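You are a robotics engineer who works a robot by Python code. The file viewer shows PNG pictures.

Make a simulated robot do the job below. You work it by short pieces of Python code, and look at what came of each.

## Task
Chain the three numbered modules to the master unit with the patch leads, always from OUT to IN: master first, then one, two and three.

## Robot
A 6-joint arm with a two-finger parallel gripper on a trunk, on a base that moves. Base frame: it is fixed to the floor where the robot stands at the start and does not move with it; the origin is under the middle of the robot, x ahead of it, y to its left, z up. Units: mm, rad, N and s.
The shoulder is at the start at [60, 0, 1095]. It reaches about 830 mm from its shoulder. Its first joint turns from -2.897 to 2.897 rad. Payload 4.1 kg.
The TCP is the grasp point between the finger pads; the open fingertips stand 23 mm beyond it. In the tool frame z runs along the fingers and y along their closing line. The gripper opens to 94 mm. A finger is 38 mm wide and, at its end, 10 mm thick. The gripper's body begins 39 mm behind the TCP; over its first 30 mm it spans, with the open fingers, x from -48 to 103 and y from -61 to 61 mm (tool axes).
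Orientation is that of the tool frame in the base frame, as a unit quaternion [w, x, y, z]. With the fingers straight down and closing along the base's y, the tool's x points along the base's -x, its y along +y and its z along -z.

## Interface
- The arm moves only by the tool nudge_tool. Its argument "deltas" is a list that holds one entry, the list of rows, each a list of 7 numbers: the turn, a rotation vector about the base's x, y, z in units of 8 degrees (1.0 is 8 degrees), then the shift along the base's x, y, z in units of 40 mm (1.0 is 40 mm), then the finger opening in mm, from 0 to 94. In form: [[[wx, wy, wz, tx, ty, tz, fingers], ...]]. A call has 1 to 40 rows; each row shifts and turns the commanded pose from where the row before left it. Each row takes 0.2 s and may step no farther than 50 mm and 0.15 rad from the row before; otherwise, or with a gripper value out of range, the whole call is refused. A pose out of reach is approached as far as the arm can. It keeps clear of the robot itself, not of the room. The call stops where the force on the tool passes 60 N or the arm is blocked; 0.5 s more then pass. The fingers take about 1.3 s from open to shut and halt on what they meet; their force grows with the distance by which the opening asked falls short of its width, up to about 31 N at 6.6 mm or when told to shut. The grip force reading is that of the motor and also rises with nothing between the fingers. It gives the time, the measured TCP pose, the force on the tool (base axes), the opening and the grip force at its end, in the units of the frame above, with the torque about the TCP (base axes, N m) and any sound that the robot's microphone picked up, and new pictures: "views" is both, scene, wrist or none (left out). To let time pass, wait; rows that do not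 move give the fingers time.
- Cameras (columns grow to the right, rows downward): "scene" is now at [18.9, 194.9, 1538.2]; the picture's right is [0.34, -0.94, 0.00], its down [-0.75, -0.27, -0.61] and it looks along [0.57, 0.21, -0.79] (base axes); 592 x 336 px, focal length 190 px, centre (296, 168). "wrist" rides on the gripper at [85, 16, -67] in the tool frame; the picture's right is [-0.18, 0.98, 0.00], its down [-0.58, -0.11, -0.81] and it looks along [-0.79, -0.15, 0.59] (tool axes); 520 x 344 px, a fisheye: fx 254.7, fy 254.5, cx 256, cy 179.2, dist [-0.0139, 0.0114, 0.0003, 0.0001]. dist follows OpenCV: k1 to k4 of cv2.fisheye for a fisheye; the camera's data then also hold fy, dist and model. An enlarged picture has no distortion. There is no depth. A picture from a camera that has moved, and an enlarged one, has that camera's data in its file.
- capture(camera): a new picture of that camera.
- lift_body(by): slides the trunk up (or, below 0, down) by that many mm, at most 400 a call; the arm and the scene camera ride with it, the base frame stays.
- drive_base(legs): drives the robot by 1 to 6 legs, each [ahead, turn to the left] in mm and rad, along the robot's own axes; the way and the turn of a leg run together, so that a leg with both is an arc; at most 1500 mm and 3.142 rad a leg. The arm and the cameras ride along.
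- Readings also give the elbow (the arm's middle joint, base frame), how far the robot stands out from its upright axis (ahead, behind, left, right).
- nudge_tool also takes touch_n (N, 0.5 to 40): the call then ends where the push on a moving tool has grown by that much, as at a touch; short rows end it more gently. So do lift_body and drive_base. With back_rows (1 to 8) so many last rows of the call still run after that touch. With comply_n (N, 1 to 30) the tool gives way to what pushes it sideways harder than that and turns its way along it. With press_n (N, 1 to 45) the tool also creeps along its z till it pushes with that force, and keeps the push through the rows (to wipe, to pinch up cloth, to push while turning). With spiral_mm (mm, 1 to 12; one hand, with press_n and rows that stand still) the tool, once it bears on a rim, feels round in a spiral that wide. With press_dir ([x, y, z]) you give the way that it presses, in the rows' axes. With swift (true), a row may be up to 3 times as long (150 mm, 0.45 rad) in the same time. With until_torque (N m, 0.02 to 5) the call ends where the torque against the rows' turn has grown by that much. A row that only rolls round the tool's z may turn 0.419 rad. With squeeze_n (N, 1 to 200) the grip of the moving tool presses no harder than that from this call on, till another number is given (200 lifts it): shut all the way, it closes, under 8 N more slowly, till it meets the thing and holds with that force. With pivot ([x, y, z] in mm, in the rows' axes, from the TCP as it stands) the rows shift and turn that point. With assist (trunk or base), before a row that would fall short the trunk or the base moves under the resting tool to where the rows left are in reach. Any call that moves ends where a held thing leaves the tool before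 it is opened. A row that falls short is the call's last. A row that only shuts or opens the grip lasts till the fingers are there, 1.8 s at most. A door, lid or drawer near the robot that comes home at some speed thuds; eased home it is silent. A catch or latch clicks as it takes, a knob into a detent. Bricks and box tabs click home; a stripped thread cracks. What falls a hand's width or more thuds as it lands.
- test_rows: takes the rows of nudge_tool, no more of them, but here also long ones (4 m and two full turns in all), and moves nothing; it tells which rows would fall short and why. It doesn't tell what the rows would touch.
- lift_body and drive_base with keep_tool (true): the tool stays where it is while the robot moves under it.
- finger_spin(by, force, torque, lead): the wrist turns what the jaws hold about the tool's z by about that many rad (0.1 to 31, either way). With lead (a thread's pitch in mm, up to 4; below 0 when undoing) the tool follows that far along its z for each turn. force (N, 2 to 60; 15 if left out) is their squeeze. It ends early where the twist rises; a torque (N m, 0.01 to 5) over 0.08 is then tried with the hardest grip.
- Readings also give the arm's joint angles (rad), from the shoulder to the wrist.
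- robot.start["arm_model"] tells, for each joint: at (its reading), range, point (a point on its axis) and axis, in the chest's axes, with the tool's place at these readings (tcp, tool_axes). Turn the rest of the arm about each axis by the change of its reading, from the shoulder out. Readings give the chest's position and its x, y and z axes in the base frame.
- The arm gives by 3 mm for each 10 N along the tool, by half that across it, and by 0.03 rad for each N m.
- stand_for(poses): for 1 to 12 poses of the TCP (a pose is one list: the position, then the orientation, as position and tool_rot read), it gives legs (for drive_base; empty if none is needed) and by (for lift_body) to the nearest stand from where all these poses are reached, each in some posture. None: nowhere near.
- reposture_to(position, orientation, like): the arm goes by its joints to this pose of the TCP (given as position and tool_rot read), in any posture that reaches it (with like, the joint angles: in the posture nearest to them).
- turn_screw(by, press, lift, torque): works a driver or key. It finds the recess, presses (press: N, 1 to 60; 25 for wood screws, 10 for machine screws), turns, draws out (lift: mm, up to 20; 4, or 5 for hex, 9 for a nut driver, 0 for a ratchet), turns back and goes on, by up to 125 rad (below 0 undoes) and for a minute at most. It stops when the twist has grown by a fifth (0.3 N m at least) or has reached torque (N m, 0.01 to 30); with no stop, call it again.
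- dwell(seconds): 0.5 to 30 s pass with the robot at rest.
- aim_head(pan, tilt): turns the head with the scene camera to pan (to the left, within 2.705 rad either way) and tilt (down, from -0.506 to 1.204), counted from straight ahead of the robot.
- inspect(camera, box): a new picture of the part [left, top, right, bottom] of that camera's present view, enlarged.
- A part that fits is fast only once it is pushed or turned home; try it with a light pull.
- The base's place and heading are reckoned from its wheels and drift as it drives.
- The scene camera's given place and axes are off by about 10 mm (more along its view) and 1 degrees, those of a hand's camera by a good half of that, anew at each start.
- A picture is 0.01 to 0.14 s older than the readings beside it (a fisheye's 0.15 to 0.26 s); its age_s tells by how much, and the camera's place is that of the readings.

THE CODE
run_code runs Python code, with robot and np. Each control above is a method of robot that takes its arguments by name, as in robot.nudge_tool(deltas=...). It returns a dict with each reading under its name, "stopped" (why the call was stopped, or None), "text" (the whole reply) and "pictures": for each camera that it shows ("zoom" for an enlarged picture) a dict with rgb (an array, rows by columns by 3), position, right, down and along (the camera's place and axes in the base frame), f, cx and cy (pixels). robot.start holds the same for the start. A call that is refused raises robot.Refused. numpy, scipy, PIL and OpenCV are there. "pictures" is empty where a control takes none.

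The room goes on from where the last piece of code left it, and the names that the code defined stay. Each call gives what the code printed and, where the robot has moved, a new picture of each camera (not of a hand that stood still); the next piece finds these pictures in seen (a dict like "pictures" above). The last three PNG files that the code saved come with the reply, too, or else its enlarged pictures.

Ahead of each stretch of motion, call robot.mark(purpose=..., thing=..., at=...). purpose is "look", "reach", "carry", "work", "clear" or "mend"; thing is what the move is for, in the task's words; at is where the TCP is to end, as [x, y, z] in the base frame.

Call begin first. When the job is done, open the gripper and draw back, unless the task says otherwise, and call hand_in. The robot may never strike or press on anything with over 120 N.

Request:
begin()

```text
The code runs in /workdir/runs/start0.
time_s: 0.0
position: [340.9, 261.9, 1113.0]
tool_rot: [-0.001, 0.0, 1.0, 0.0]
wrist_force: [-0.9, 0.3, -0.4]
ft_torque: [-0.03, 0.02, 0.0]
finger_gap: 94.2
gripper_force: 0.0
joint angles: [-0.75, 0.091, 0.0, 1.923, 0.0, 1.127, 0.75]
elbow: [107.6, 44.9, 1403.6]
trunk travel left (down, up): [-525.0, 65.0]
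robot x, y, heading: [-2.1, 1.6, 0.001]
stands out: [394.0, 255.0, 323.0, 268.0]
chest position: [-0.0, 0.7, 1093.3]
chest axes: [[1.0, 0.0, 0.0], [0.0, 1.0, -0.0001], [0.0, 0.0001, 1.0]]
head pan, tilt: [0.344, 0.916]
at 0 s; pictures: scene, wrist
```

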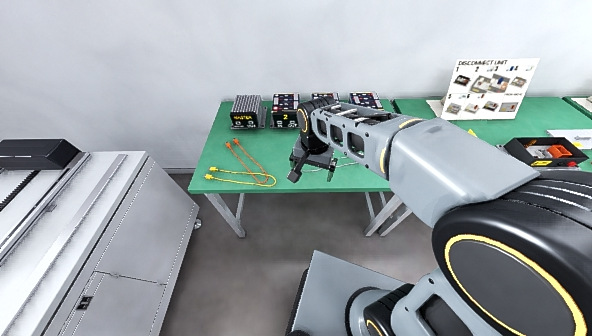

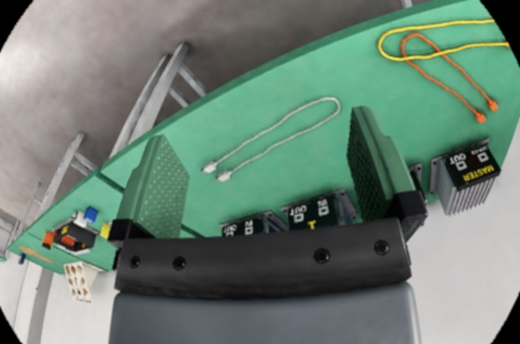

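```python
import numpy as np
from PIL import Image
print(robot.start.keys())
print(robot.start['arm_model'])
print({k:v for k,v in robot.start['pictures']['scene'].items() if k!='rgb'})
print({k:v for k,v in robot.start['pictures']['wrist'].items() if k!='rgb'})
r=robot.inspect(camera='scene',box=[190,80,400,200])
print(r['text'])
print({k:(v if k!='rgb' else v.shape) for k,v in r['pictures']['zoom'].items()})
r=robot.inspect(camera='scene',box=[220,85,310,140])
r=robot.inspect(camera='scene',box=[420,45,550,130])
```

```text
dict_keys(['stopped', 'text', 'time_s', 'position', 'tool_rot', 'wrist_force', 'ft_torque', 'finger_gap', 'gripper_force', 'joint angles', 'elbow', 'trunk travel left (down, up)', 'robot x, y, heading', 'stands out', 'chest position', 'chest axes', 'head pan, tilt', 'pictures', 'arm_model'])
{'at': [-0.74962, 0.09023, 0.0, 1.92318, 0.0, 1.12818, 0.74962], 'range': [[-2.86234, 2.86234], [-1.46608, 2.05949], [0.0, 0.0], [0.03491, 2.56563], [-2.86234, 2.86234], [-2.00713, 2.00713], [-3.00197, 3.00197]], 'point': [[60.0, -0.1, -160.8], [60.0, -0.1, 0.1], [66.2, 5.6, 93.3], [107.0, 43.6, 307.7], [189.7, 120.5, 294.3], [341.2, 261.6, 196.2], [341.2, 261.6, 126.2]], 'axis': [[0.0, 0.0001, -1.0], [-0.6814, 0.7319, 0.0001], [0.0, 0.0, 0.0], [-0.6814, 0.7319, 0.0001], [0.6614, 0.6158, -0.4281], [-0.6814, 0.7319, 0.0001], [0.0001, 0.0001, -1.0]], 'slides': [False, False, False, False, False, False, False], 'tcp': [341.2, 261.6, 19.2], 'tool_axes': [[-1.0, 0.0, -0.0001], [0.0, 1.0, 0.0001], [0.0001, 0.0001, -1.0]]}
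{'position': array([  18.9,  194.9, 1538.2]), 'right': array([ 3.371e-01, -9.415e-01,  1.000e-04]), 'down': array([-0.7465, -0.2674, -0.6093]), 'along': array([ 0.5736,  0.2053, -0.793 ]), 'f': 190.4, 'cx': 296.0, 'cy': 168.0, 'age_s': 0.034}
{'position': array([ 257.9,  275.6, 1179.8]), 'right': array([ 1.835e-01,  9.830e-01, -9.000e-04]), 'down': array([ 0.5814, -0.1077,  0.8065]), 'along': array([ 0.7927, -0.1485, -0.5913]), 'f': 254.7, 'cx': 256.0, 'cy': 179.2, 'fy': 254.5, 'dist': array([-0.0139,  0.0114,  0.0003,  0.0001]), 'model': 'fisheye', 'age_s': 0.174}
2.80 times; it has an f, cx and cy of its own
{'position': array([  18.9,  194.9, 1538.2]), 'right': array([ 3.371e-01, -9.415e-01,  1.000e-04]), 'down': array([-0.7465, -0.2674, -0.6093]), 'along': array([ 0.5736,  0.2053, -0.793 ]), 'f': 533.2, 'cx': 298.8, 'cy': 246.4, 'age_s': 0.034, 'rgb': (336, 592, 3)}
at 0 s; pictures: 002_zoom.png, 003_zoom.png, 004_zoom.png
```

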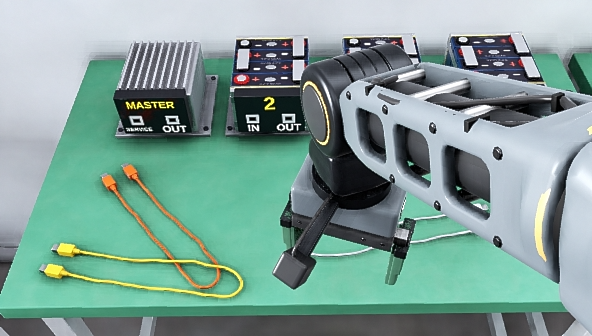

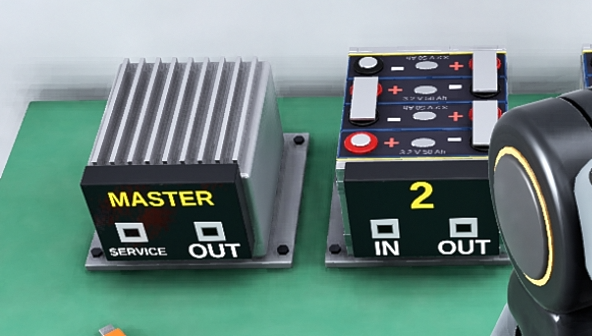

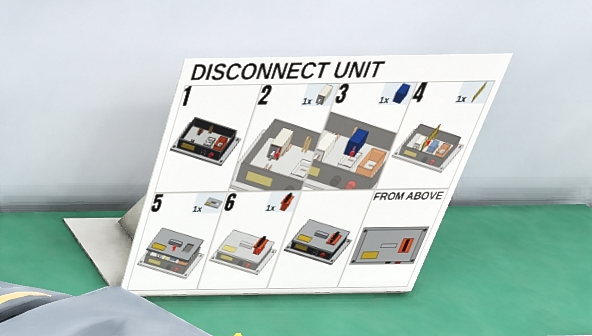

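```python
def zoom(cam,box,name=None):
    r=robot.inspect(camera=cam,box=box)
    z=r['pictures']['zoom']
    if name: Image.fromarray(z['rgb']).save(name)
    return z
z1=zoom('scene',[195,130,275,190],'a.png')
z2=zoom('wrist',[190,150,380,250],'b.png')
z3=zoom('wrist',[400,70,520,230],'c.png')
for z in (z1,z2,z3): print({k:(v if k!='rgb' else v.shape) for k,v in z.items()})
```

```text
{'position': array([  18.9,  194.9, 1538.2]), 'right': array([ 3.371e-01, -9.415e-01,  1.000e-04]), 'down': array([-0.7465, -0.2674, -0.6093]), 'along': array([ 0.5736,  0.2053, -0.793 ]), 'f': 1066.3, 'cx': 637.6, 'cy': 212.8, 'age_s': 0.034, 'rgb': (336, 592, 3)}
{'position': array([ 257.9,  275.6, 1179.8]), 'right': array([ 1.835e-01,  9.830e-01, -9.000e-04]), 'down': array([ 0.5814, -0.1077,  0.8065]), 'along': array([ 0.7927, -0.1485, -0.5913]), 'f': 634.2, 'cx': 172.7, 'cy': 200.6, 'age_s': 0.174, 'rgb': (520, 520, 3)}
{'position': array([ 257.9,  275.6, 1179.8]), 'right': array([ 1.835e-01,  9.830e-01, -9.000e-04]), 'down': array([ 0.5814, -0.1077,  0.8065]), 'along': array([ 0.7927, -0.1485, -0.5913]), 'f': 209.8, 'cx': 69.9, 'cy': 449.7, 'age_s': 0.174, 'rgb': (520, 520, 3)}
at 0 s; pictures: a.png, b.png, c.png
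```

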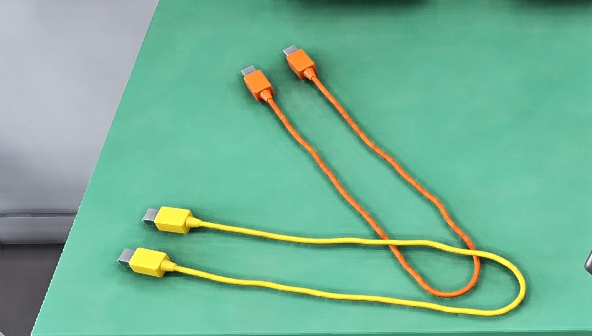

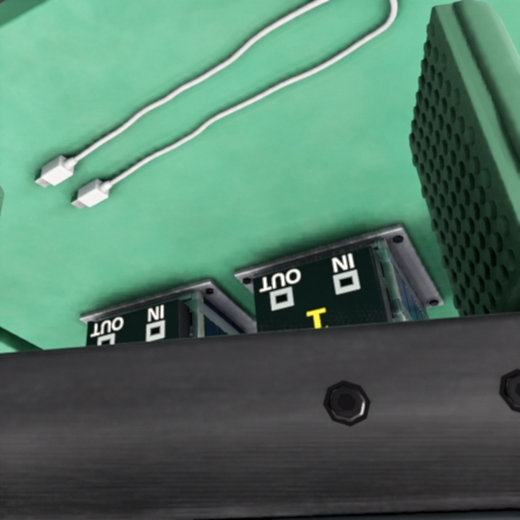

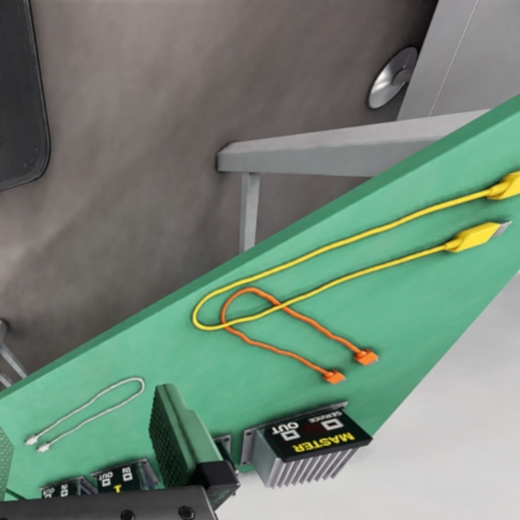

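```python
import cv2
from scipy.spatial.transform import Rotation as Rot
np.set_printoptions(precision=2,suppress=True,linewidth=150)
def ray(c,u,v):
    if c.get('model')=='fisheye':
        x=(u-c['cx'])/c['f']; y=(v-c['cy'])/c['fy']
        td=np.hypot(x,y); th=td; k=c['dist']
        for _ in range(20):
            th=td/(1+k[0]*th**2+k[1]*th**4+k[2]*th**6+k[3]*th**8)
        s=np.sin(th)/max(td,1e-9)
        d=c['right']*x*s+c['down']*y*s+c['along']*np.cos(th)
    else:
        d=c['right']*(u-c['cx'])/c['f']+c['down']*(v-c['cy'])/c['f']+c['along']
    return np.array(c['position'],float),d/np.linalg.norm(d)
def proj(c,P):
    q=np.array(P,float)-c['position']
    x,y,z=q@c['right'],q@c['down'],q@c['along']
    if c.get('model')=='fisheye':
        r=np.hypot(x,y); th=np.arctan2(r,z); k=c['dist']
        td=th*(1+k[0]*th**2+k[1]*th**4+k[2]*th**6+k[3]*th**8)
        return np.array([c['cx']+c['f']*td*x/r,c['cy']+c['fy']*td*y/r])
    return np.array([c['cx']+c['f']*x/z,c['cy']+c['f']*y/z])
def onz(c,u,v,z):
    o,d=ray(c,u,v); return o+d*(z-o[2])/d[2]
def tri(*obs):
    A=np.zeros((3,3));b=np.zeros(3);rs=[]
    for c,u,v in obs:
        o,d=ray(c,u,v);M=np.eye(3)-np.outer(d,d);A+=M;b+=M@o;rs.append((o,M))
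    P=np.linalg.solve(A,b)
    return P,np.array([np.linalg.norm(M@(P-o)) for o,M in rs])
S0=robot.start['pictures']['scene'];W0=robot.start['pictures']['wrist']
z4=zoom('scene',[220,85,310,140],'d.png')
print('or A',tri((z1,258,83),(z3,366,358)))
print('or B',tri((z1,301,62),(z3,333,377)))
print('ye A',tri((z1,174,220),(z3,474,237)))
print('ye B',tri((z1,149,262),(z3,513,184)))
print('master out',tri((z4,210,232),(z3,289,435)))
print('master service',tri((z4,132,232),(z3,330,424)))
z5=zoom('wrist',[425,135,505,215],'e.png')
z6=zoom('wrist',[440,0,520,80],'f.png')
```

```text
or A (array([564.86, 769.9 , 816.69]), array([0.41, 0.41]))
or B (array([606.89, 750.68, 810.86]), array([1.09, 1.09]))
ye A (array([398.9 , 746.3 , 821.33]), array([0.46, 0.46]))
ye B (array([359.72, 748.27, 810.22]), array([0.21, 0.21]))
master out (array([713.51, 703.7 , 866.2 ]), array([0.39, 0.39]))
master service (array([692.42, 771.59, 863.36]), array([0.05, 0.05]))
at 0 s; pictures: d.png, e.png, f.png
```

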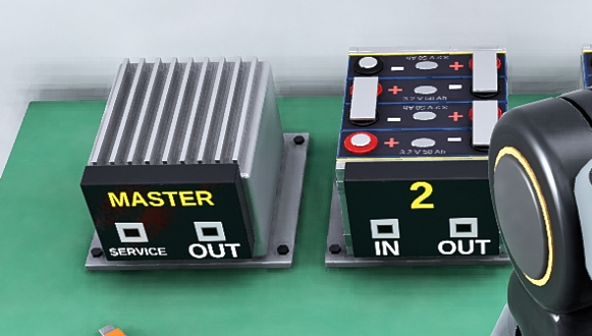

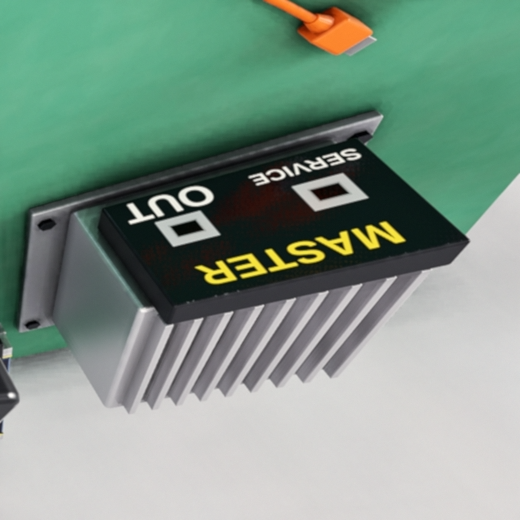

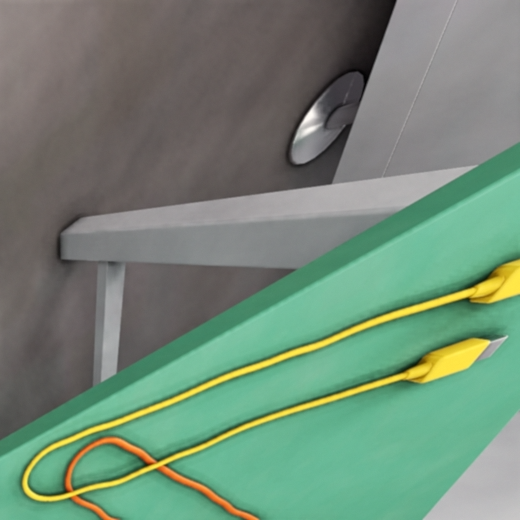

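```python
ZT=808
for n,(u,v) in dict(FL=(188,191),FR=(390,189),BL=(221,100),BR=(392,98)).items(): print(n,onz(S0,u,v,ZT))
print('master base FL,FR',onz(z4,84,267,ZT+4),onz(z4,292,266,ZT+4), '2 FL',onz(z4,325,265,ZT+4))
print('white',onz(z2,56,171,ZT+6),onz(z2,92,194,ZT+6))
for n,p in dict(IN1=(346,281),OUT1=(282,298),IN3=(156,331),OUT3=(106,343)).items(): print(n,onz(z2,*p,865))
for n,p in dict(SERV=(132,232),MOUT=(210,232),IN2=(385,229),OUT2=(463,228)).items(): print(n,onz(z4,*p,865))
def ortho(c,z,x0,x1,y0,y1,res=1.0):
    xs=np.arange(x1,x0,-res); ys=np.arange(y1,y0,-res)
    X,Y=np.meshgrid(xs,ys,indexing='ij')
    q=np.stack([X,Y,np.full_like(X,z)],-1)-c['position']
    x,y,zz=q@c['right'],q@c['down'],q@c['along']
    if c.get('model')=='fisheye':
        r=np.hypot(x,y); th=np.arctan2(r,zz); k=c['dist']
        td=th*(1+k[0]*th**2+k[1]*th**4+k[2]*th**6+k[3]*th**8)
        u,v=c['cx']+c['f']*td*x/r,c['cy']+c['fy']*td*y/r
    else: u,v=c['cx']+c['f']*x/zz,c['cy']+c['f']*y/zz
    return cv2.remap(c['rgb'],u.astype('f4'),v.astype('f4'),cv2.INTER_CUBIC)
Image.fromarray(ortho(S0,ZT,200.,1200.,-200.,1000.,1.5)).save('a.png')
Image.fromarray(ortho(W0,ZT,200.,1200.,-200.,1000.,1.5)).save('b.png')
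```

```text
FL [265.1  790.62 808.  ]
FR [577.23 -50.45 808.  ]
BL [ 916.59 1047.21  808.  ]
BR [1325.46  -24.69  808.  ]
master base FL,FR [684.24 831.95 812.  ] [751.13 649.36 812.  ] 2 FL [762.83 620.86 812.  ]
white [683.63  86.9  814.  ] [723.59 109.37 814.  ]
IN1 [847.58 344.09 865.  ]
OUT1 [872.98 278.54 865.  ]
IN3 [929.32 130.18 865.  ]
OUT3 [951.75  63.7  865.  ]
SERV [690.84 770.18 865.  ]
MOUT [714.29 704.7  865.  ]
IN2 [770.74 559.38 865.  ]
OUT2 [795.55 494.21 865.  ]
at 0 s; pictures: a.png, b.png
```

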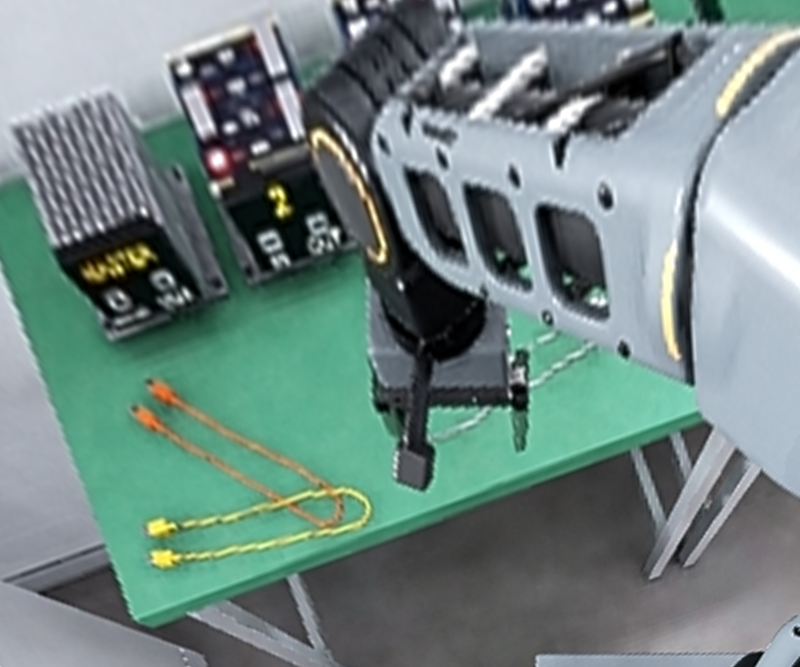

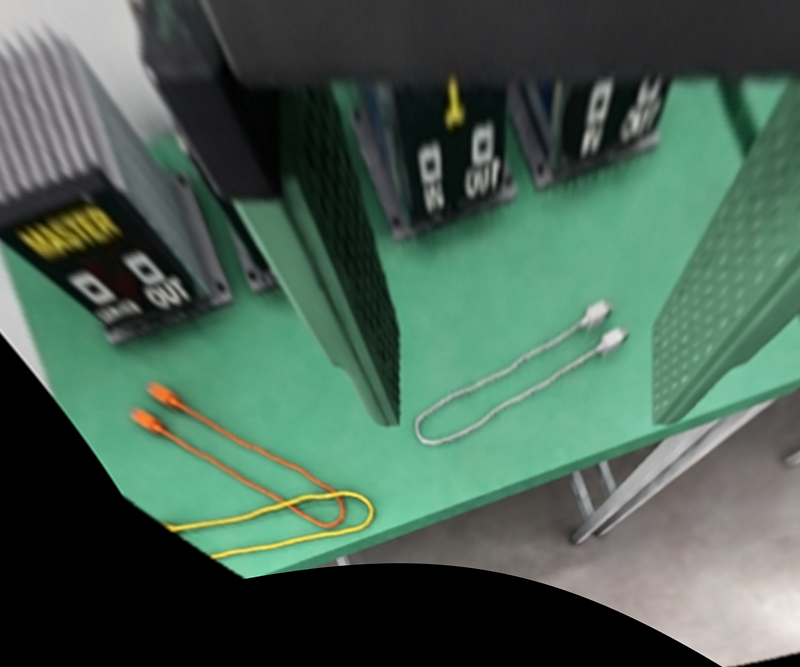

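```python
H=0.352
N=np.array([np.cos(H),np.sin(H),0]);L=np.array([-np.sin(H),np.cos(H),0]);UP=np.array([0,0,1.])
def T(P): P=np.array(P,float); return np.array([P@N,P@L,P[2]])
def B(a,l,z): return a*N+l*L+z*UP
def triT(*o):
    P,e=tri(*o); return T(P),e
print('master panel top R',triT((z4,237,183),(z5,173,323)))
print('master panel top L',triT((z4,81,185),(z5,469,241)))
print('master OUT',triT((z4,210,232),(z5,187,229)))
print('master SERV',triT((z4,132,232),(z5,329,192)))
print('screw FR',triT((z4,283,250),(z5,47,224)),'screw BR',triT((z4,299,140),(z5,32,324)))
def length(c,pts,z):
    P=np.array([onz(c,u,v,z) for u,v in pts]); return np.linalg.norm(np.diff(P,axis=0),axis=1).sum(), np.array([T(p) for p in P])[:,:2].round().tolist()
print('yellow',length(z1,[(200,223),(250,233),(300,240),(360,241),(420,243),(450,250),(490,255),(513,268),(523,290),(515,306),(490,313),(430,305),(380,298),(330,295),(280,286),(230,280),(175,267)],ZT+3))
print('orange',length(z1,[(271,102),(290,130),(312,152),(340,190),(372,222),(400,260),(425,287),(447,295),(470,287),(478,265),(468,241),(450,222),(440,203),(405,176),(370,145),(340,108),(314,78)],ZT+3))
zw=zoom('wrist',[190,80,350,190],'a.png')
print({k:(v if k!='rgb' else v.shape) for k,v in zw.items()})
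print('base corner',[onz(S0,315,250,z) for z in (200,300,400)])
print('leg feet',T(onz(S0,243,236,0)),T(onz(S0,366,235,0)))
z7=zoom('scene',[180,170,440,336],'b.png')
```

```text
master panel top R (array([885.93, 372.08, 940.31]), array([3.54, 3.54]))
master panel top L (array([905.81, 512.41, 922.35]), array([0.47, 0.47]))
master OUT (array([907.52, 413.43, 869.9 ]), array([0.09, 0.09]))
master SERV (array([908.12, 482.91, 869.44]), array([0.37, 0.37]))
screw FR (array([950.85, 361.91, 812.08]), array([0.97, 0.97])) screw BR (array([1132.64,  363.91,  806.43]), array([1.08, 1.08]))
yellow (np.float64(607.2395522438787), [[636.0, 545.0], [625.0, 501.0], [617.0, 457.0], [616.0, 406.0], [613.0, 355.0], [606.0, 329.0], [600.0, 295.0], [587.0, 275.0], [565.0, 266.0], [550.0, 271.0], [543.0, 291.0], [551.0, 340.0], [558.0, 381.0], [561.0, 422.0], [571.0, 465.0], [577.0, 507.0], [590.0, 555.0]])
orange (np.float64(611.2617409943555), [[777.0, 513.0], [742.0, 489.0], [715.0, 464.0], [671.0, 432.0], [636.0, 399.0], [596.0, 370.0], [569.0, 346.0], [561.0, 327.0], [568.0, 309.0], [590.0, 305.0], [615.0, 315.0], [635.0, 332.0], [656.0, 343.0], [686.0, 377.0], [723.0, 413.0], [769.0, 448.0], [808.0, 479.0]])
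{'position': array([ 257.9,  275.6, 1179.8]), 'right': array([ 0.18,  0.98, -0.  ]), 'down': array([ 0.58, -0.11,  0.81]), 'along': array([ 0.79, -0.15, -0.59]), 'f': 752.1, 'cx': 211.0, 'cy': 406.2, 'age_s': 0.174, 'rgb': (520, 520, 3)}
base corner [array([381.21, 190.06, 200.  ]), array([354.13, 190.43, 300.  ]), array([327.06, 190.79, 400.  ])]
leg feet [584.62 595.88  -0.  ] [ 584.53 -389.23    0.  ]
at 0 s; pictures: a.png, b.png
```

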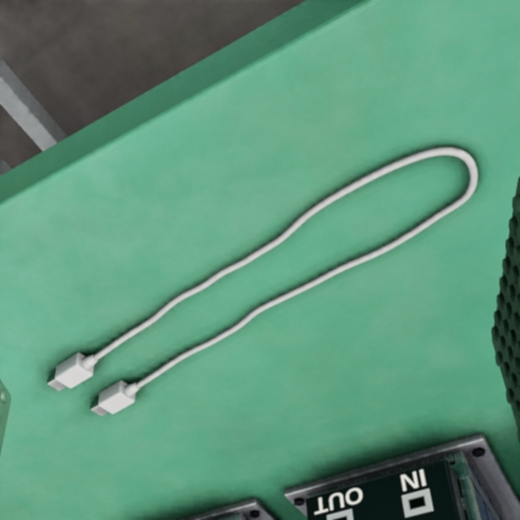

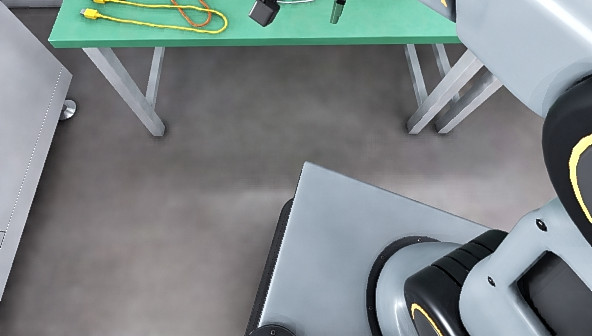

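```python
print('white',length(zw,[(97,355),(150,322),(175,300),(225,272),(280,240),(305,215),(360,184),(410,160),(450,150),(468,158),(474,180),(465,200),(420,228),(385,249),(340,268),(300,290),(262,307),(240,326),(190,353),(137,386)],ZT+3))
print('white plugs',T(onz(zw,73,370,ZT+8)),T(onz(zw,116,397,ZT+8)))
for z in (700,750,800,830,860,900):
    P=np.array([onz(z7,u,v,z)[:2] for u,v in [(372,333),(367,300),(375,265),(395,243),(420,236),(440,239)]])
    A=np.c_[2*P,np.ones(len(P))];s=np.linalg.lstsq(A,(P**2).sum(1),rcond=None)[0]
    print(z,s[:2],np.sqrt(s[2]+s[:2]@s[:2]),'corner',onz(z7,305,162,z),onz(z7,490,229,z))
print([onz(z7,287,201,z) for z in (100,200,300,400)])
def toolR(yaw,tilt):
    # yaw: heading of plug axis in base frame; tilt: fingers lean forward
    f=np.array([np.cos(yaw),np.sin(yaw),0]);l=np.array([-np.sin(yaw),np.cos(yaw),0])
    z=f*np.sin(tilt)-UP*np.cos(tilt); x=np.cross(l,z)
    return np.c_[x,l,z]
def quat(R):
    q=Rot.from_matrix(R).as_quat(); return [q[3],q[0],q[1],q[2]]
def Rq(q): return Rot.from_quat([q[1],q[2],q[3],q[0]]).as_matrix()
TILT=np.radians(20)
def pose(a,l,z,yawdeg): return list(B(a,l,z))+quat(toolR(H+np.radians(yawdeg),TILT))
poses=[pose(795,528,838,30),pose(828,495,838,30),pose(632,563,838,78),pose(596,578,838,78),pose(672,-154,838,-80),pose(717,-147,838,-80),pose(885,415,885,0),pose(885,-198,885,0)]
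r=robot.stand_for(poses=[[float(v) for v in p] for p in poses]);print(r['text'])
```

```text
white (np.float64(615.0308032589162), [[669.0, -128.0], [659.0, -73.0], [649.0, -45.0], [644.0, -2.0], [638.0, 42.0], [628.0, 64.0], [623.0, 102.0], [622.0, 132.0], [627.0, 154.0], [638.0, 161.0], [655.0, 160.0], [667.0, 152.0], [674.0, 122.0], [679.0, 97.0], [680.0, 65.0], [685.0, 34.0], [686.0, 3.0], [696.0, -19.0], [703.0, -66.0], [716.0, -125.0]])
white plugs [ 668.95 -151.24  816.  ] [ 713.65 -143.49  816.  ]
700 [ 84.88 -81.67] 114.11553597797806 corner [245.   194.11 700.  ] [ 247.51 -165.57  700.  ]
750 [ 80.95 -65.17] 107.30835774020792 corner [231.51 194.16 750.  ] [ 233.87 -144.07  750.  ]
800 [ 77.01 -48.67] 100.50117950243802 corner [218.02 194.2  800.  ] [ 220.23 -122.56  800.  ]
830 [ 74.65 -38.77] 96.41687255977597 corner [209.93 194.23 830.  ] [ 212.05 -109.66  830.  ]
860 [ 72.29 -28.87] 92.33256561711373 corner [201.84 194.26 860.  ] [203.87 -96.76 860.  ]
900 [ 69.14 -15.68] 86.88682302689767 corner [191.05 194.3  900.  ] [192.96 -79.56 900.  ]
[array([267.9 , 215.39, 100.  ]), array([250.59, 213.97, 200.  ]), array([233.27, 212.54, 300.  ]), array([215.96, 211.12, 400.  ])]
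legs: [[0.0, 0.785], [424.3, 0.0], [0.0, -0.785]]
by: 0.0
at 0 s; pictures: scene, wrist
```

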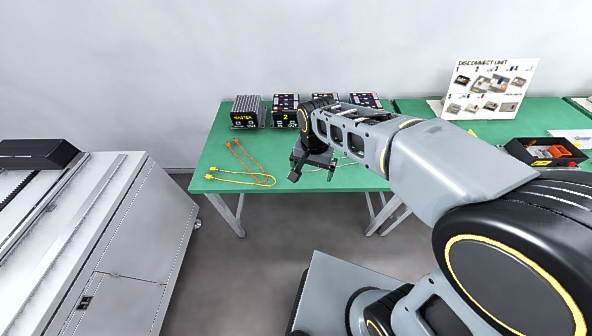

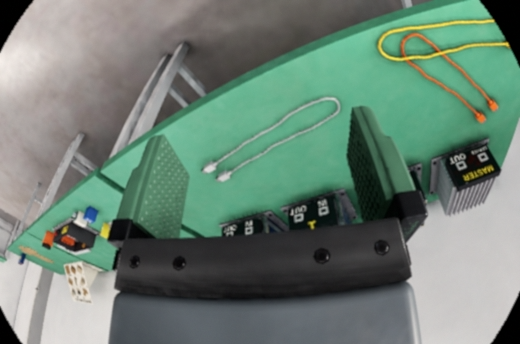

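```python
from scipy.optimize import least_squares
AM=robot.start['arm_model']
Q0=np.array(AM['at']);PT=np.array(AM['point']);AX=np.array(AM['axis']);RNG=np.array(AM['range'])
IDX=[0,1,3,4,5,6]
def fk(q):
    R=np.eye(3);p=np.zeros(3)
    for i in IDX:
        Ri=Rot.from_rotvec(AX[i]/np.linalg.norm(AX[i])*(q[i]-Q0[i])).as_matrix()
        p=p+R@(PT[i]-Ri@PT[i]);R=R@Ri
    return R@np.array(AM['tcp'])+p, R@np.array(AM['tool_axes']).T
def ik(P,R,base,q0=Q0,cz=1093.3):
    Rb=Rot.from_euler('z',base[2]).as_matrix()
    Pc=Rb.T@(P-np.array([base[0],base[1],cz]));Rc=Rb.T@R
    def f(x):
        q=np.zeros(7);q[IDX]=x;p,r=fk(q)
        return np.r_[p-Pc,200*Rot.from_matrix(r@Rc.T).as_rotvec()]
    s=least_squares(f,np.clip(np.array(q0)[IDX],RNG[IDX,0]+1e-3,RNG[IDX,1]-1e-3),bounds=(RNG[IDX,0],RNG[IDX,1]))
    q=np.zeros(7);q[IDX]=s.x
    return q,np.linalg.norm(s.fun)
poses2=[(795,528,838,30),(828,495,838,30),(632,563,838,78),(596,578,838,78),(672,-154,838,-80),(717,-147,838,-80),(885,415,885,0),(885,190,885,0),(885,31,885,0),(885,-198,885,0),(800,190,885,0)]
for a,l in [(280,130),(300,150)]:
    b=B(a,l,0);base=(b[0],b[1],H);print(a,l,base)
    for p in poses2:
        q,e=ik(B(*p[:3]),toolR(H+np.radians(p[3]),TILT),base);print(p,q,round(e,1))
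```

```text
280 130 (np.float64(218.01094834623817), np.float64(218.5662974961462), 0.352)
(795, 528, 838, 30) [-0.74  1.03  0.    1.35 -0.18  0.43  0.37] 0.0
(828, 495, 838, 30) [-0.66  1.04  0.    1.32 -0.11  0.43  0.22] 0.0
(632, 563, 838, 78) [-0.93  0.85  0.    1.74  0.56  0.27 -0.95] 0.0
(596, 578, 838, 78) [-1.01  0.84  0.    1.77  0.52  0.24 -0.84] 0.0
(672, -154, 838, -80) [ 0.61  0.72  0.    2.04 -1.1   0.28  1.84] 0.0
(717, -147, 838, -80) [ 0.54  0.78  0.    1.91 -0.88  0.34  1.68] 0.0
(885, 415, 885, 0) [-0.53  0.98  0.    1.28 -0.31  0.6   0.77] 0.0
(885, 190, 885, 0) [-0.12  0.79  0.    1.67 -0.13  0.34  0.23] 0.0
(885, 31, 885, 0) [ 0.2   0.8   0.    1.64  0.19  0.37 -0.37] 0.0
(885, -198, 885, 0) [ 0.59  1.05  0.    1.13  0.31  0.69 -0.81] 0.0
(800, 190, 885, 0) [-0.15  0.61  0.    2.02 -0.31  0.17  0.44] 0.0
300 150 (np.float64(229.8891318084702), np.float64(244.23551559170875), 0.352)
(795, 528, 838, 30) [-0.74  0.96  0.    1.5  -0.21  0.35  0.4 ] 0.0
(828, 495, 838, 30) [-0.65  0.97  0.    1.48 -0.12  0.35  0.23] 0.0
(632, 563, 838, 78) [-0.94  0.8   0.    1.86  0.71  0.22 -1.1 ] 0.0
(596, 578, 838, 78) [-1.03  0.79  0.    1.89  0.69  0.18 -0.99] 0.0
(672, -154, 838, -80) [ 0.68  0.72  0.    2.05 -1.15  0.25  1.82] 0.0
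(717, -147, 838, -80) [ 0.6   0.77  0.    1.93 -0.92  0.31  1.66] 0.0
(885, 415, 885, 0) [-0.52  0.9   0.    1.44 -0.35  0.52  0.79] 0.0
(885, 190, 885, 0) [-0.09  0.74  0.    1.77 -0.1   0.29  0.18] 0.0
(885, 31, 885, 0) [ 0.25  0.77  0.    1.71  0.26  0.34 -0.48] 0.0
(885, -198, 885, 0) [ 0.64  1.04  0.    1.17  0.33  0.68 -0.87] 0.0
(800, 190, 885, 0) [-0.11  0.57  0.    2.11 -0.3   0.12  0.4 ] 0.0
at 0 s; pictures: none, as the robot has not moved
```

```python
b=B(285,120,0);base=(b[0],b[1],H)
for p in poses2:
    q,e=ik(B(*p[:3]),toolR(H+np.radians(p[3]),TILT),base,cz=1093-110);print(p,q,round(e,1))
x0,y0,h0=robot.start['robot x, y, heading']
dx,dy=b[0]-x0,b[1]-y0
ang=np.arctan2(dy,dx);dist=np.hypot(dx,dy)
tcp_end=b+Rot.from_euler('z',H).apply([341,261,0])+np.array([0,0,1113-110])
robot.mark(purpose='reach',thing='patch leads on the table',at=[float(v) for v in tcp_end])
r=robot.drive_base(legs=[[0,float(ang-h0)],[float(dist),0],[0,float(H-ang)]])
print(r['text'])
S1=r['pictures']['scene'];r1=r
Image.fromarray(S1['rgb']).save('a.png')
```

```text
(795, 528, 838, 30) [-0.76  0.82  0.    1.37 -0.14  0.62  0.34] 0.0
(828, 495, 838, 30) [-0.68  0.83  0.    1.35 -0.09  0.62  0.22] 0.0
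(632, 563, 838, 78) [-0.95  0.61  0.    1.75  0.3   0.48 -0.66] 0.0
(596, 578, 838, 78) [-1.03  0.59  0.    1.78  0.26  0.45 -0.54] 0.0
(672, -154, 838, -80) [ 0.6   0.4   0.    2.11 -0.6   0.45  1.32] 0.0
(717, -147, 838, -80) [ 0.52  0.48  0.    1.98 -0.56  0.52  1.34] 0.0
(885, 415, 885, 0) [-0.55  0.79  0.    1.26 -0.25  0.8   0.7 ] 0.0
(885, 190, 885, 0) [-0.15  0.56  0.    1.67 -0.09  0.57  0.21] 0.0
(885, 31, 885, 0) [ 0.18  0.57  0.    1.66  0.11  0.58 -0.27] 0.0
(885, -198, 885, 0) [ 0.59  0.84  0.    1.18  0.26  0.84 -0.73] 0.0
(800, 190, 885, 0) [-0.18  0.34  0.    2.02 -0.14  0.44  0.29] 0.0
time_s: 5.4
position: [465.0, 563.1, 1113.0]
tool_rot: [0.0, -0.167, 0.986, 0.0]
wrist_force: [0.1, 0.4, 0.2]
ft_torque: [0.03, 0.03, -0.02]
finger_gap: 94.2
gripper_force: 0.2
joint angles: [-0.75, 0.091, 0.0, 1.923, 0.0, 1.127, 0.75]
elbow: [317.0, 280.1, 1403.8]
trunk travel left (down, up): [-525.0, 65.0]
robot x, y, heading: [230.0, 200.4, 0.334]
stands out: [394.0, 255.0, 323.0, 268.0]
chest position: [229.0, 203.2, 1093.6]
chest axes: [[0.9443, 0.329, 0.0], [-0.329, 0.9443, -0.0001], [0.0, 0.0001, 1.0]]
head pan, tilt: [0.344, 0.916]
at 5 s; pictures: scene, wrist, a.png
```

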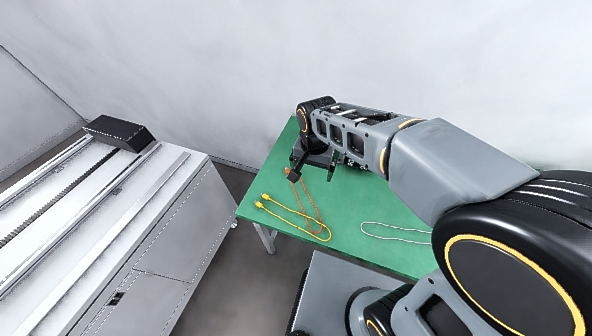

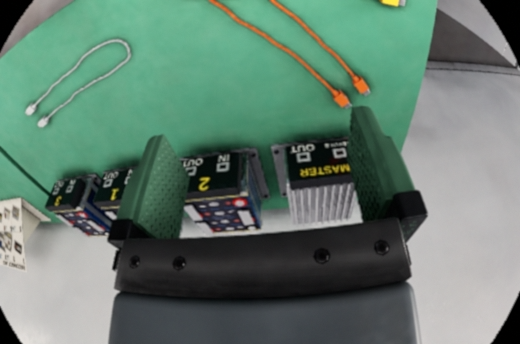

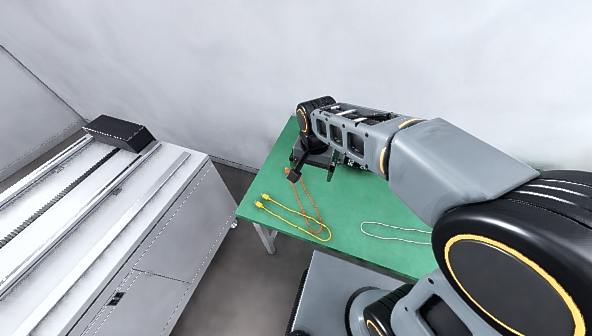

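```python
ST=r1
VIEWS={}
def cur():
    return np.array(ST['position'],float),Rq(ST['tool_rot'])
def look(name,P=None,half=43,cam='wrist',uv=None,save=None):
    c=robot.capture(camera=cam)['pictures'][cam]
    if uv is None: uv=proj(c,P)
    Wd,Hd=c['rgb'].shape[1],c['rgb'].shape[0]
    u=float(np.clip(uv[0],half,Wd-half));v=float(np.clip(uv[1],half,Hd-half))
    z=zoom(cam,[int(round(u-half)),int(round(v-half)),int(round(u+half)),int(round(v+half))])
    z=dict(z);z['tcp'],z['R']=cur();z['full']=c
    VIEWS[name]=z
    if save: Image.fromarray(z['rgb']).save(save)
    return z
look('p1_M',uv=(320,160),save='a.png');look('p1_2',uv=(210,170),save='b.png');look('p1_13',uv=(85,190),half=50,save='c.png')
look('p1_w',uv=(45,110));look('p1_o',uv=(352,92))
print({k:(v if k not in('rgb','full') else 0) for k,v in VIEWS['p1_M'].items()})
```

```text
{'position': array([ 382. ,  548.7, 1181.4]), 'right': array([-0.15,  0.99,  0.  ]), 'down': array([0.58, 0.09, 0.81]), 'along': array([ 0.8 ,  0.12, -0.59]), 'f': 1385.6, 'cx': -114.8, 'cy': 375.1, 'age_s': 0.186, 'rgb': 0, 'tcp': array([ 465. ,  563.1, 1113. ]), 'R': array([[-0.94, -0.33,  0.  ],
       [-0.33,  0.94,  0.  ],
       [-0.  ,  0.  , -1.  ]]), 'full': 0}
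at 5 s; pictures: a.png, b.png, c.png
```

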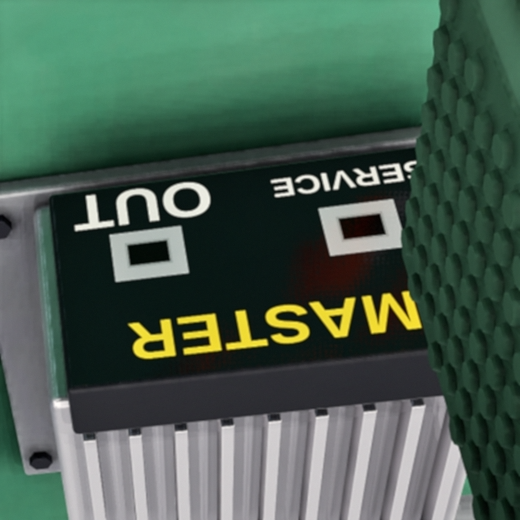

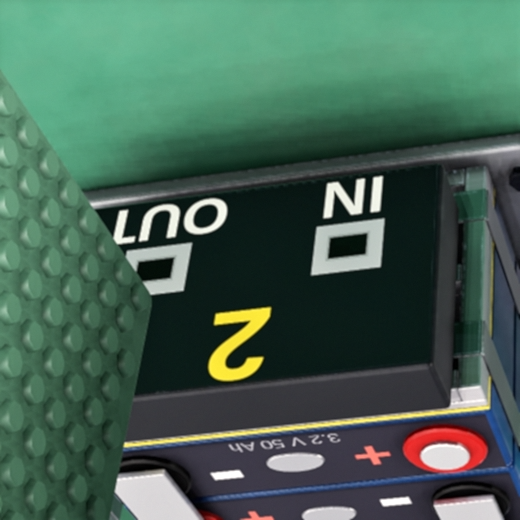

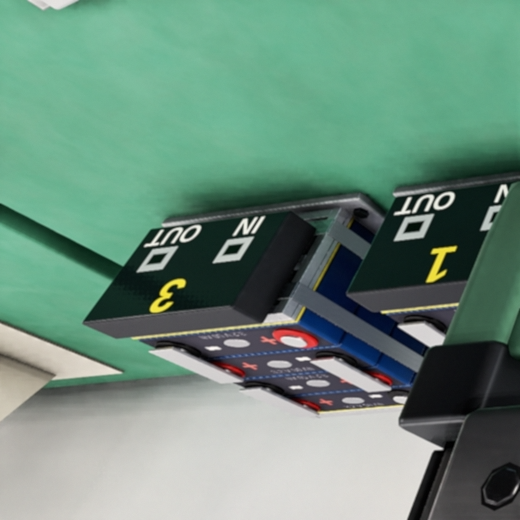

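```python
robot.mark(purpose='reach',thing='white patch lead',at=[465.,563.,1003.])
ST=robot.lift_body(by=-110);print(ST['text'])
look('p2_M',P=B(910,440,868),save='a.png');look('p2_2',P=B(910,240,868),save='b.png');look('p2_13',P=B(910,-150,868),half=50,save='c.png')
look('p2_w',P=B(690,-150,815));look('p2_o',P=B(810,510,815))
```

```text
time_s: 7.3
position: [464.9, 563.4, 1005.2]
tool_rot: [0.0, -0.168, 0.986, 0.0]
wrist_force: [-1.1, 0.0, -0.2]
ft_torque: [0.01, 0.01, 0.0]
finger_gap: 94.2
gripper_force: 0.0
joint angles: [-0.75, 0.091, 0.0, 1.925, 0.0, 1.124, 0.75]
elbow: [319.2, 283.0, 1293.7]
trunk travel left (down, up): [-415.0, 175.0]
robot x, y, heading: [230.0, 200.4, 0.334]
stands out: [394.0, 255.0, 323.0, 268.0]
chest position: [230.0, 203.5, 985.9]
chest axes: [[0.9441, 0.3297, -0.0001], [-0.3297, 0.9441, -0.0002], [0.0, 0.0002, 1.0]]
head pan, tilt: [0.344, 0.916]
at 7 s; pictures: scene, wrist, a.png, b.png, c.png
```

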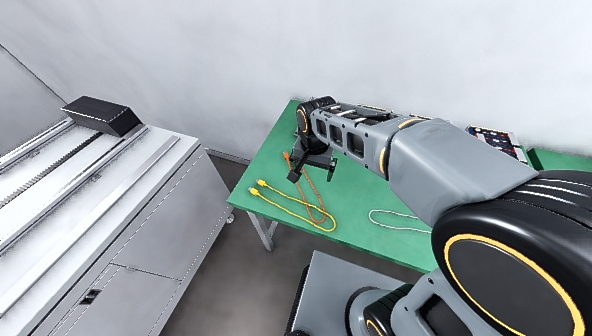

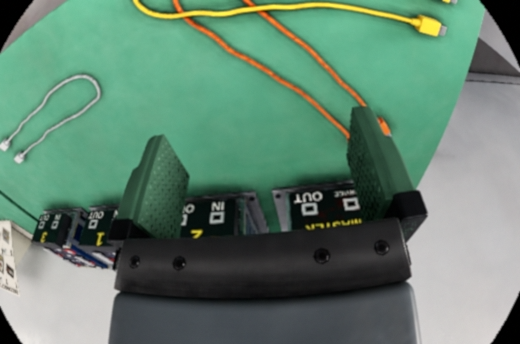

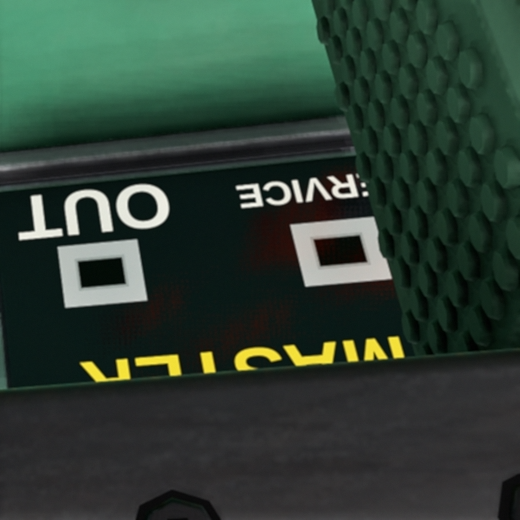

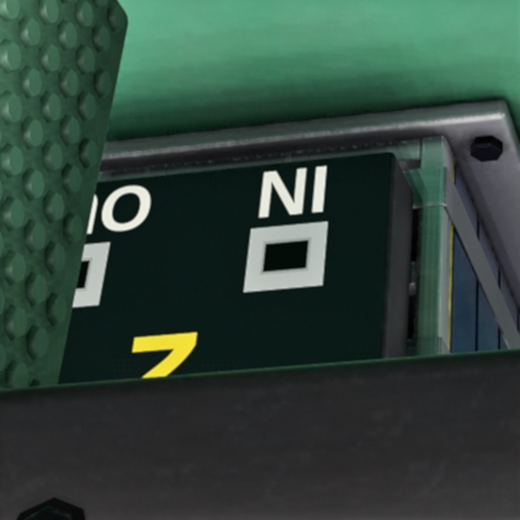

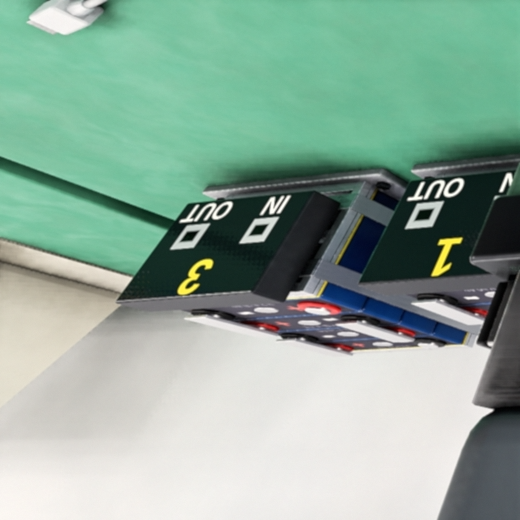

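```python
from scipy import ndimage as ndi
def frame_quad(z,uv,rad=80,dbg=None):
    g=z['rgb'].astype(float).mean(2)
    u,v=int(uv[0]),int(uv[1])
    sub=g[max(v-rad,0):v+rad,max(u-rad,0):u+rad]
    lo,hi=np.percentile(sub,10),np.percentile(sub,97)
    m=g>(lo+hi)*0.45
    dark,n=ndi.label(~m);hole=dark==dark[v,u]
    ring=ndi.binary_dilation(hole,iterations=2)&m
    lab,n=ndi.label(m);k=np.bincount(lab[ring]).argmax()
    full=ndi.binary_fill_holes(lab==k)
    out=[]
    for mask in (full,hole):
        cnt=max(cv2.findContours(mask.astype('u1'),cv2.RETR_EXTERNAL,cv2.CHAIN_APPROX_NONE)[0],key=len)
        for eps in np.linspace(0.02,0.12,20):
            ap=cv2.approxPolyDP(cnt,eps*cv2.arcLength(cnt,True),True)[:,0].astype(float)
            if len(ap)==4:break
        c=ap.mean(0);lines=[]
        for i in range(4):
            p,q=ap[i],ap[(i+1)%4];d=(q-p)/np.linalg.norm(q-p);nn=np.array([d[1],-d[0]])
            if nn@(p-c)<0:nn=-nn
            pts=[];w=max(3,min(7,np.linalg.norm(q-p)/8))
            s=np.arange(-w,w+.01,.25)
            for t in np.linspace(.2,.8,15):
                o=p+(q-p)*t;pr=ndi.map_coordinates(g,[(o[1]+nn[1]*s),(o[0]+nn[0]*s)],order=1)
                gr=np.abs(np.gradient(ndi.gaussian_filter1d(pr,3)));wt=np.clip(gr-0.5*gr.max(),0,None)
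                pts.append(o+nn*(wt@s)/wt.sum())
            pts=np.array(pts);mu=pts.mean(0);dd=np.linalg.svd(pts-mu)[2][0];lines.append((mu,dd))
        cs=[]
        for i in range(4):
            (a,b),(c2,d2)=lines[i-1],lines[i];t=np.linalg.solve(np.c_[b,-d2],c2-a);cs.append(a+b*t[0])
        cs=np.array(cs)+0.5
        c=cs.mean(0);cs=cs[np.argsort(np.arctan2(cs[:,1]-c[1],cs[:,0]-c[0]))]
        out.append(cs)
    return out
def qcen(q):
    t=np.linalg.solve(np.c_[q[2]-q[0],q[1]-q[3]],q[1]-q[0]);return q[0]+(q[2]-q[0])*t[0]
OBS={}
def addsock(sock,view,uv,rad=80):
    o,h=frame_quad(VIEWS[view],uv,rad);OBS.setdefault(sock,{})[view]=(o,h);return qcen(o),qcen(h)
for s,v,uv,rad in [('MO','p1_M',(149,253),60),('MO','p2_M',(102,272),60),('I2','p1_2',(348,247),60),('I2','p2_2',(286,257),60),('O1','p1_13',(413,228),30),('O1','p2_13',(424,215),30),('I3','p1_13',(233,250),30),('I3','p2_13',(259,230),30),('O3','p1_13',(157,260),30),('O3','p2_13',(190,236),30)]:
    print(s,v,addsock(s,v,uv,rad))
for s in OBS:
    print(s,triT(*[(VIEWS[v],*qcen(o)) for v,(o,h) in OBS[s].items()]))
for s in ('MO','I2'):
  for j in (0,1):
    print(s,j,np.array([triT(*[(VIEWS[v],*oh[j][i]) for v,oh in OBS[s].items()])[0] for i in range(4)]))
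print('top of 3 right',triT((VIEWS['p1_13'],83,321),(VIEWS['p2_13'],117,300)),'left',triT((VIEWS['p1_13'],233,307),(VIEWS['p2_13'],252,293)))
print('screw',triT((VIEWS['p1_13'],361,213),(VIEWS['p2_13'],383,187)))
im=np.hstack([VIEWS['p1_w']['rgb'],VIEWS['p2_w']['rgb']]);Image.fromarray(im).save('a.png')
im=np.hstack([VIEWS['p1_o']['rgb'],look('p2_y',uv=(430,43))['rgb']]);Image.fromarray(im).save('b.png')
```

```text
MO p1_M (array([148.63, 253.6 ]), array([148.59, 252.9 ]))
MO p2_M (array([101.6 , 273.12]), array([101.58, 272.59]))
I2 p1_2 (array([348.15, 246.6 ]), array([347.76, 246.  ]))
I2 p2_2 (array([286.15, 256.47]), array([285.77, 256.  ]))
O1 p1_13 (array([414.13, 227.43]), array([413.79, 227.13]))
O1 p2_13 (array([424.65, 214.97]), array([424.29, 214.77]))
I3 p1_13 (array([233.51, 249.8 ]), array([232.97, 249.45]))
I3 p2_13 (array([259.22, 230.17]), array([258.79, 229.93]))
O3 p1_13 (array([157.45, 259.18]), array([156.96, 258.85]))
O3 p2_13 (array([190.6 , 236.11]), array([189.7 , 236.29]))
MO (array([911.23, 399.74, 872.05]), array([0.25, 0.25]))
I2 (array([909.31, 244.05, 871.7 ]), array([0.21, 0.21]))
O1 (array([905.51, -51.58, 871.22]), array([0.06, 0.06]))
I3 (array([ 902.88, -206.92,  871.37]), array([0.25, 0.25]))
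O3 (array([ 902.98, -278.67,  870.33]), array([0.26, 0.26]))
MO 0 [[911.04 387.54 861.36]
 [911.28 411.95 861.47]
 [911.37 411.93 882.77]
 [911.15 387.53 882.66]]
MO 1 [[910.86 393.17 867.48]
 [910.9  406.33 867.59]
 [910.78 406.32 876.7 ]
 [910.73 393.16 876.62]]
I2 0 [[909.13 231.84 861.  ]
 [909.58 256.23 860.95]
 [909.45 256.3  882.43]
 [909.11 231.82 882.42]]
I2 1 [[908.89 237.42 867.14]
 [908.93 250.71 867.26]
 [909.03 250.62 876.26]
 [908.7  237.5  876.36]]
top of 3 right (array([ 901.46, -306.48,  921.98]), array([0.15, 0.15])) left (array([ 901.86, -171.94,  925.2 ]), array([0.4, 0.4]))
screw (array([ 935.69, -148.77,  821.79]), array([0.12, 0.12]))
at 7 s; pictures: a.png, b.png
```

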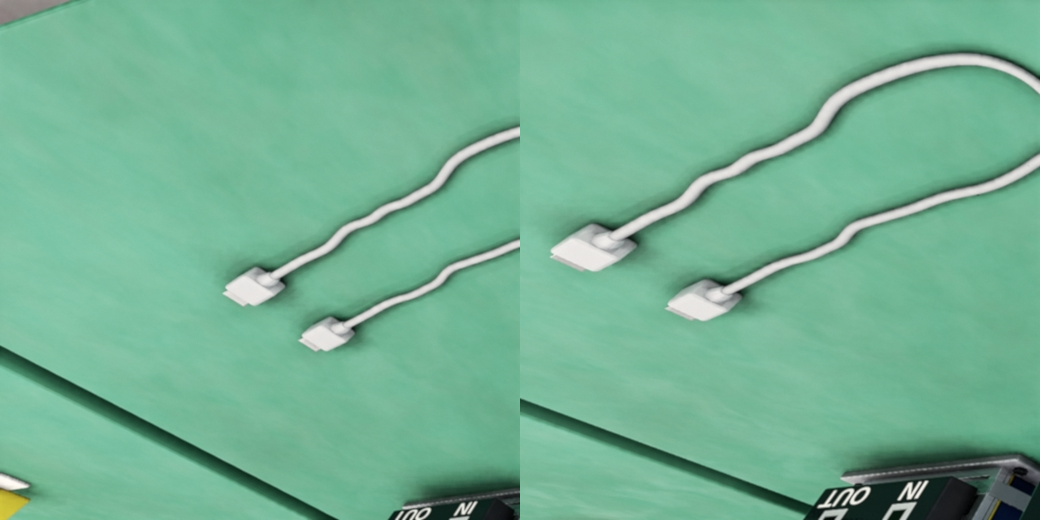

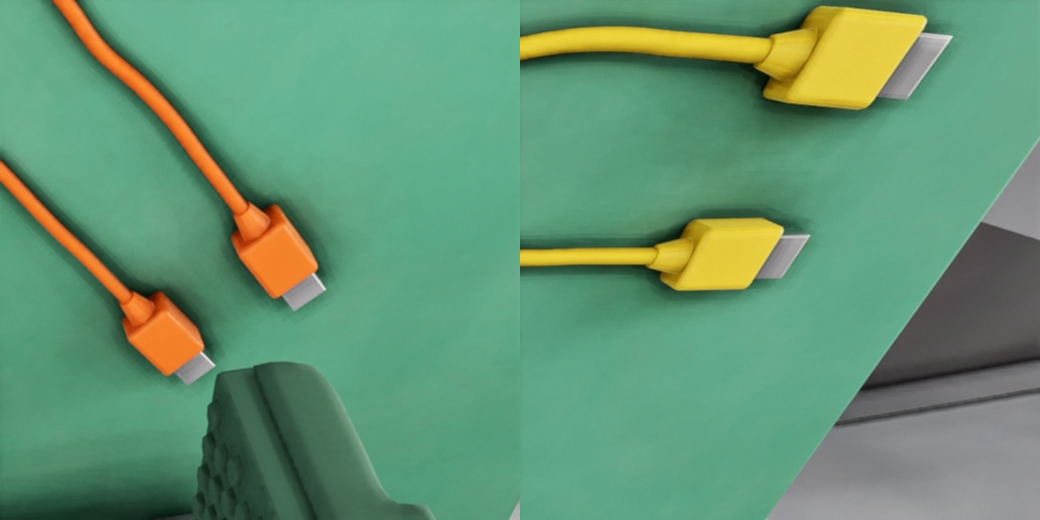

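```python
print('white far',triT((VIEWS['p1_w'],324,338),(VIEWS['p2_w'],699-520,305)))
print('white near',triT((VIEWS['p1_w'],251,291),(VIEWS['p2_w'],589-520,252)) if 0 else triT((VIEWS['p1_w'],251,291),(VIEWS['p2_w'],69,252)))
print('cable joint far',triT((VIEWS['p1_w'],352,323),(VIEWS['p2_w'],729-520,289)))
def orthoT(c,z,a0,a1,l0,l1,res=0.1):
    A,Lm=np.meshgrid(np.arange(a1,a0,-res),np.arange(l1,l0,-res),indexing='ij')
    q=A[...,None]*N+Lm[...,None]*L+z*UP-c['position']
    x,y,zz=q@c['right'],q@c['down'],q@c['along']
    if c.get('model')=='fisheye':
        r=np.hypot(x,y); th=np.arctan2(r,zz); k=c['dist']
        td=th*(1+k[0]*th**2+k[1]*th**4+k[2]*th**6+k[3]*th**8)
        u,v=c['cx']+c['f']*td*x/r,c['cy']+c['fy']*td*y/r
    else: u,v=c['cx']+c['f']*x/zz,c['cy']+c['f']*y/zz
    return cv2.remap(c['rgb'],(u-.5).astype('f4'),(v-.5).astype('f4'),cv2.INTER_CUBIC)
y=VIEWS['p2_y']
for z in (824,828):
  print(z,'body top',np.array([T(onz(y,u-520,v,z)) for u,v in [(706,224),(783,226),(750,290),(674,290)]]))
  print(z,'tip top',np.array([T(onz(y,u-520,v,z-3.5)) for u,v in [(783,236),(810,235),(782,279),(756,279)]]))
Image.fromarray(orthoT(y,826,580,660,520,620,0.12)).save('a.png')
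Image.fromarray(orthoT(VIEWS['p1_o'],826,760,860,440,540,0.15)).save('b.png')
sc=look('p2_sc',P=B(610,560,820),cam='scene',half=28,save='c.png')
```

```text
white far (array([ 714.03, -161.43,  816.89]), array([0.48, 0.48]))
white near (array([ 670.31, -172.29,  814.19]), array([0.61, 0.61]))
cable joint far (array([ 705.47, -119.69,  820.08]), array([0.88, 0.88]))
824 body top [[631.51 546.74 824.  ]
 [637.3  572.39 824.  ]
 [655.06 571.99 824.  ]
 [649.53 545.06 824.  ]]
824 tip top [[641.57 576.71 820.5 ]
 [643.14 585.66 820.5 ]
 [655.22 584.04 820.5 ]
 [653.32 574.81 820.5 ]]
828 body top [[630.15 544.14 828.  ]
 [635.84 569.37 828.  ]
 [653.32 568.97 828.  ]
 [647.87 542.48 828.  ]]
828 tip top [[640.07 573.67 824.5 ]
 [641.61 582.47 824.5 ]
 [653.5  580.87 824.5 ]
 [651.63 571.8  824.5 ]]
at 7 s; pictures: a.png, b.png, c.png
```

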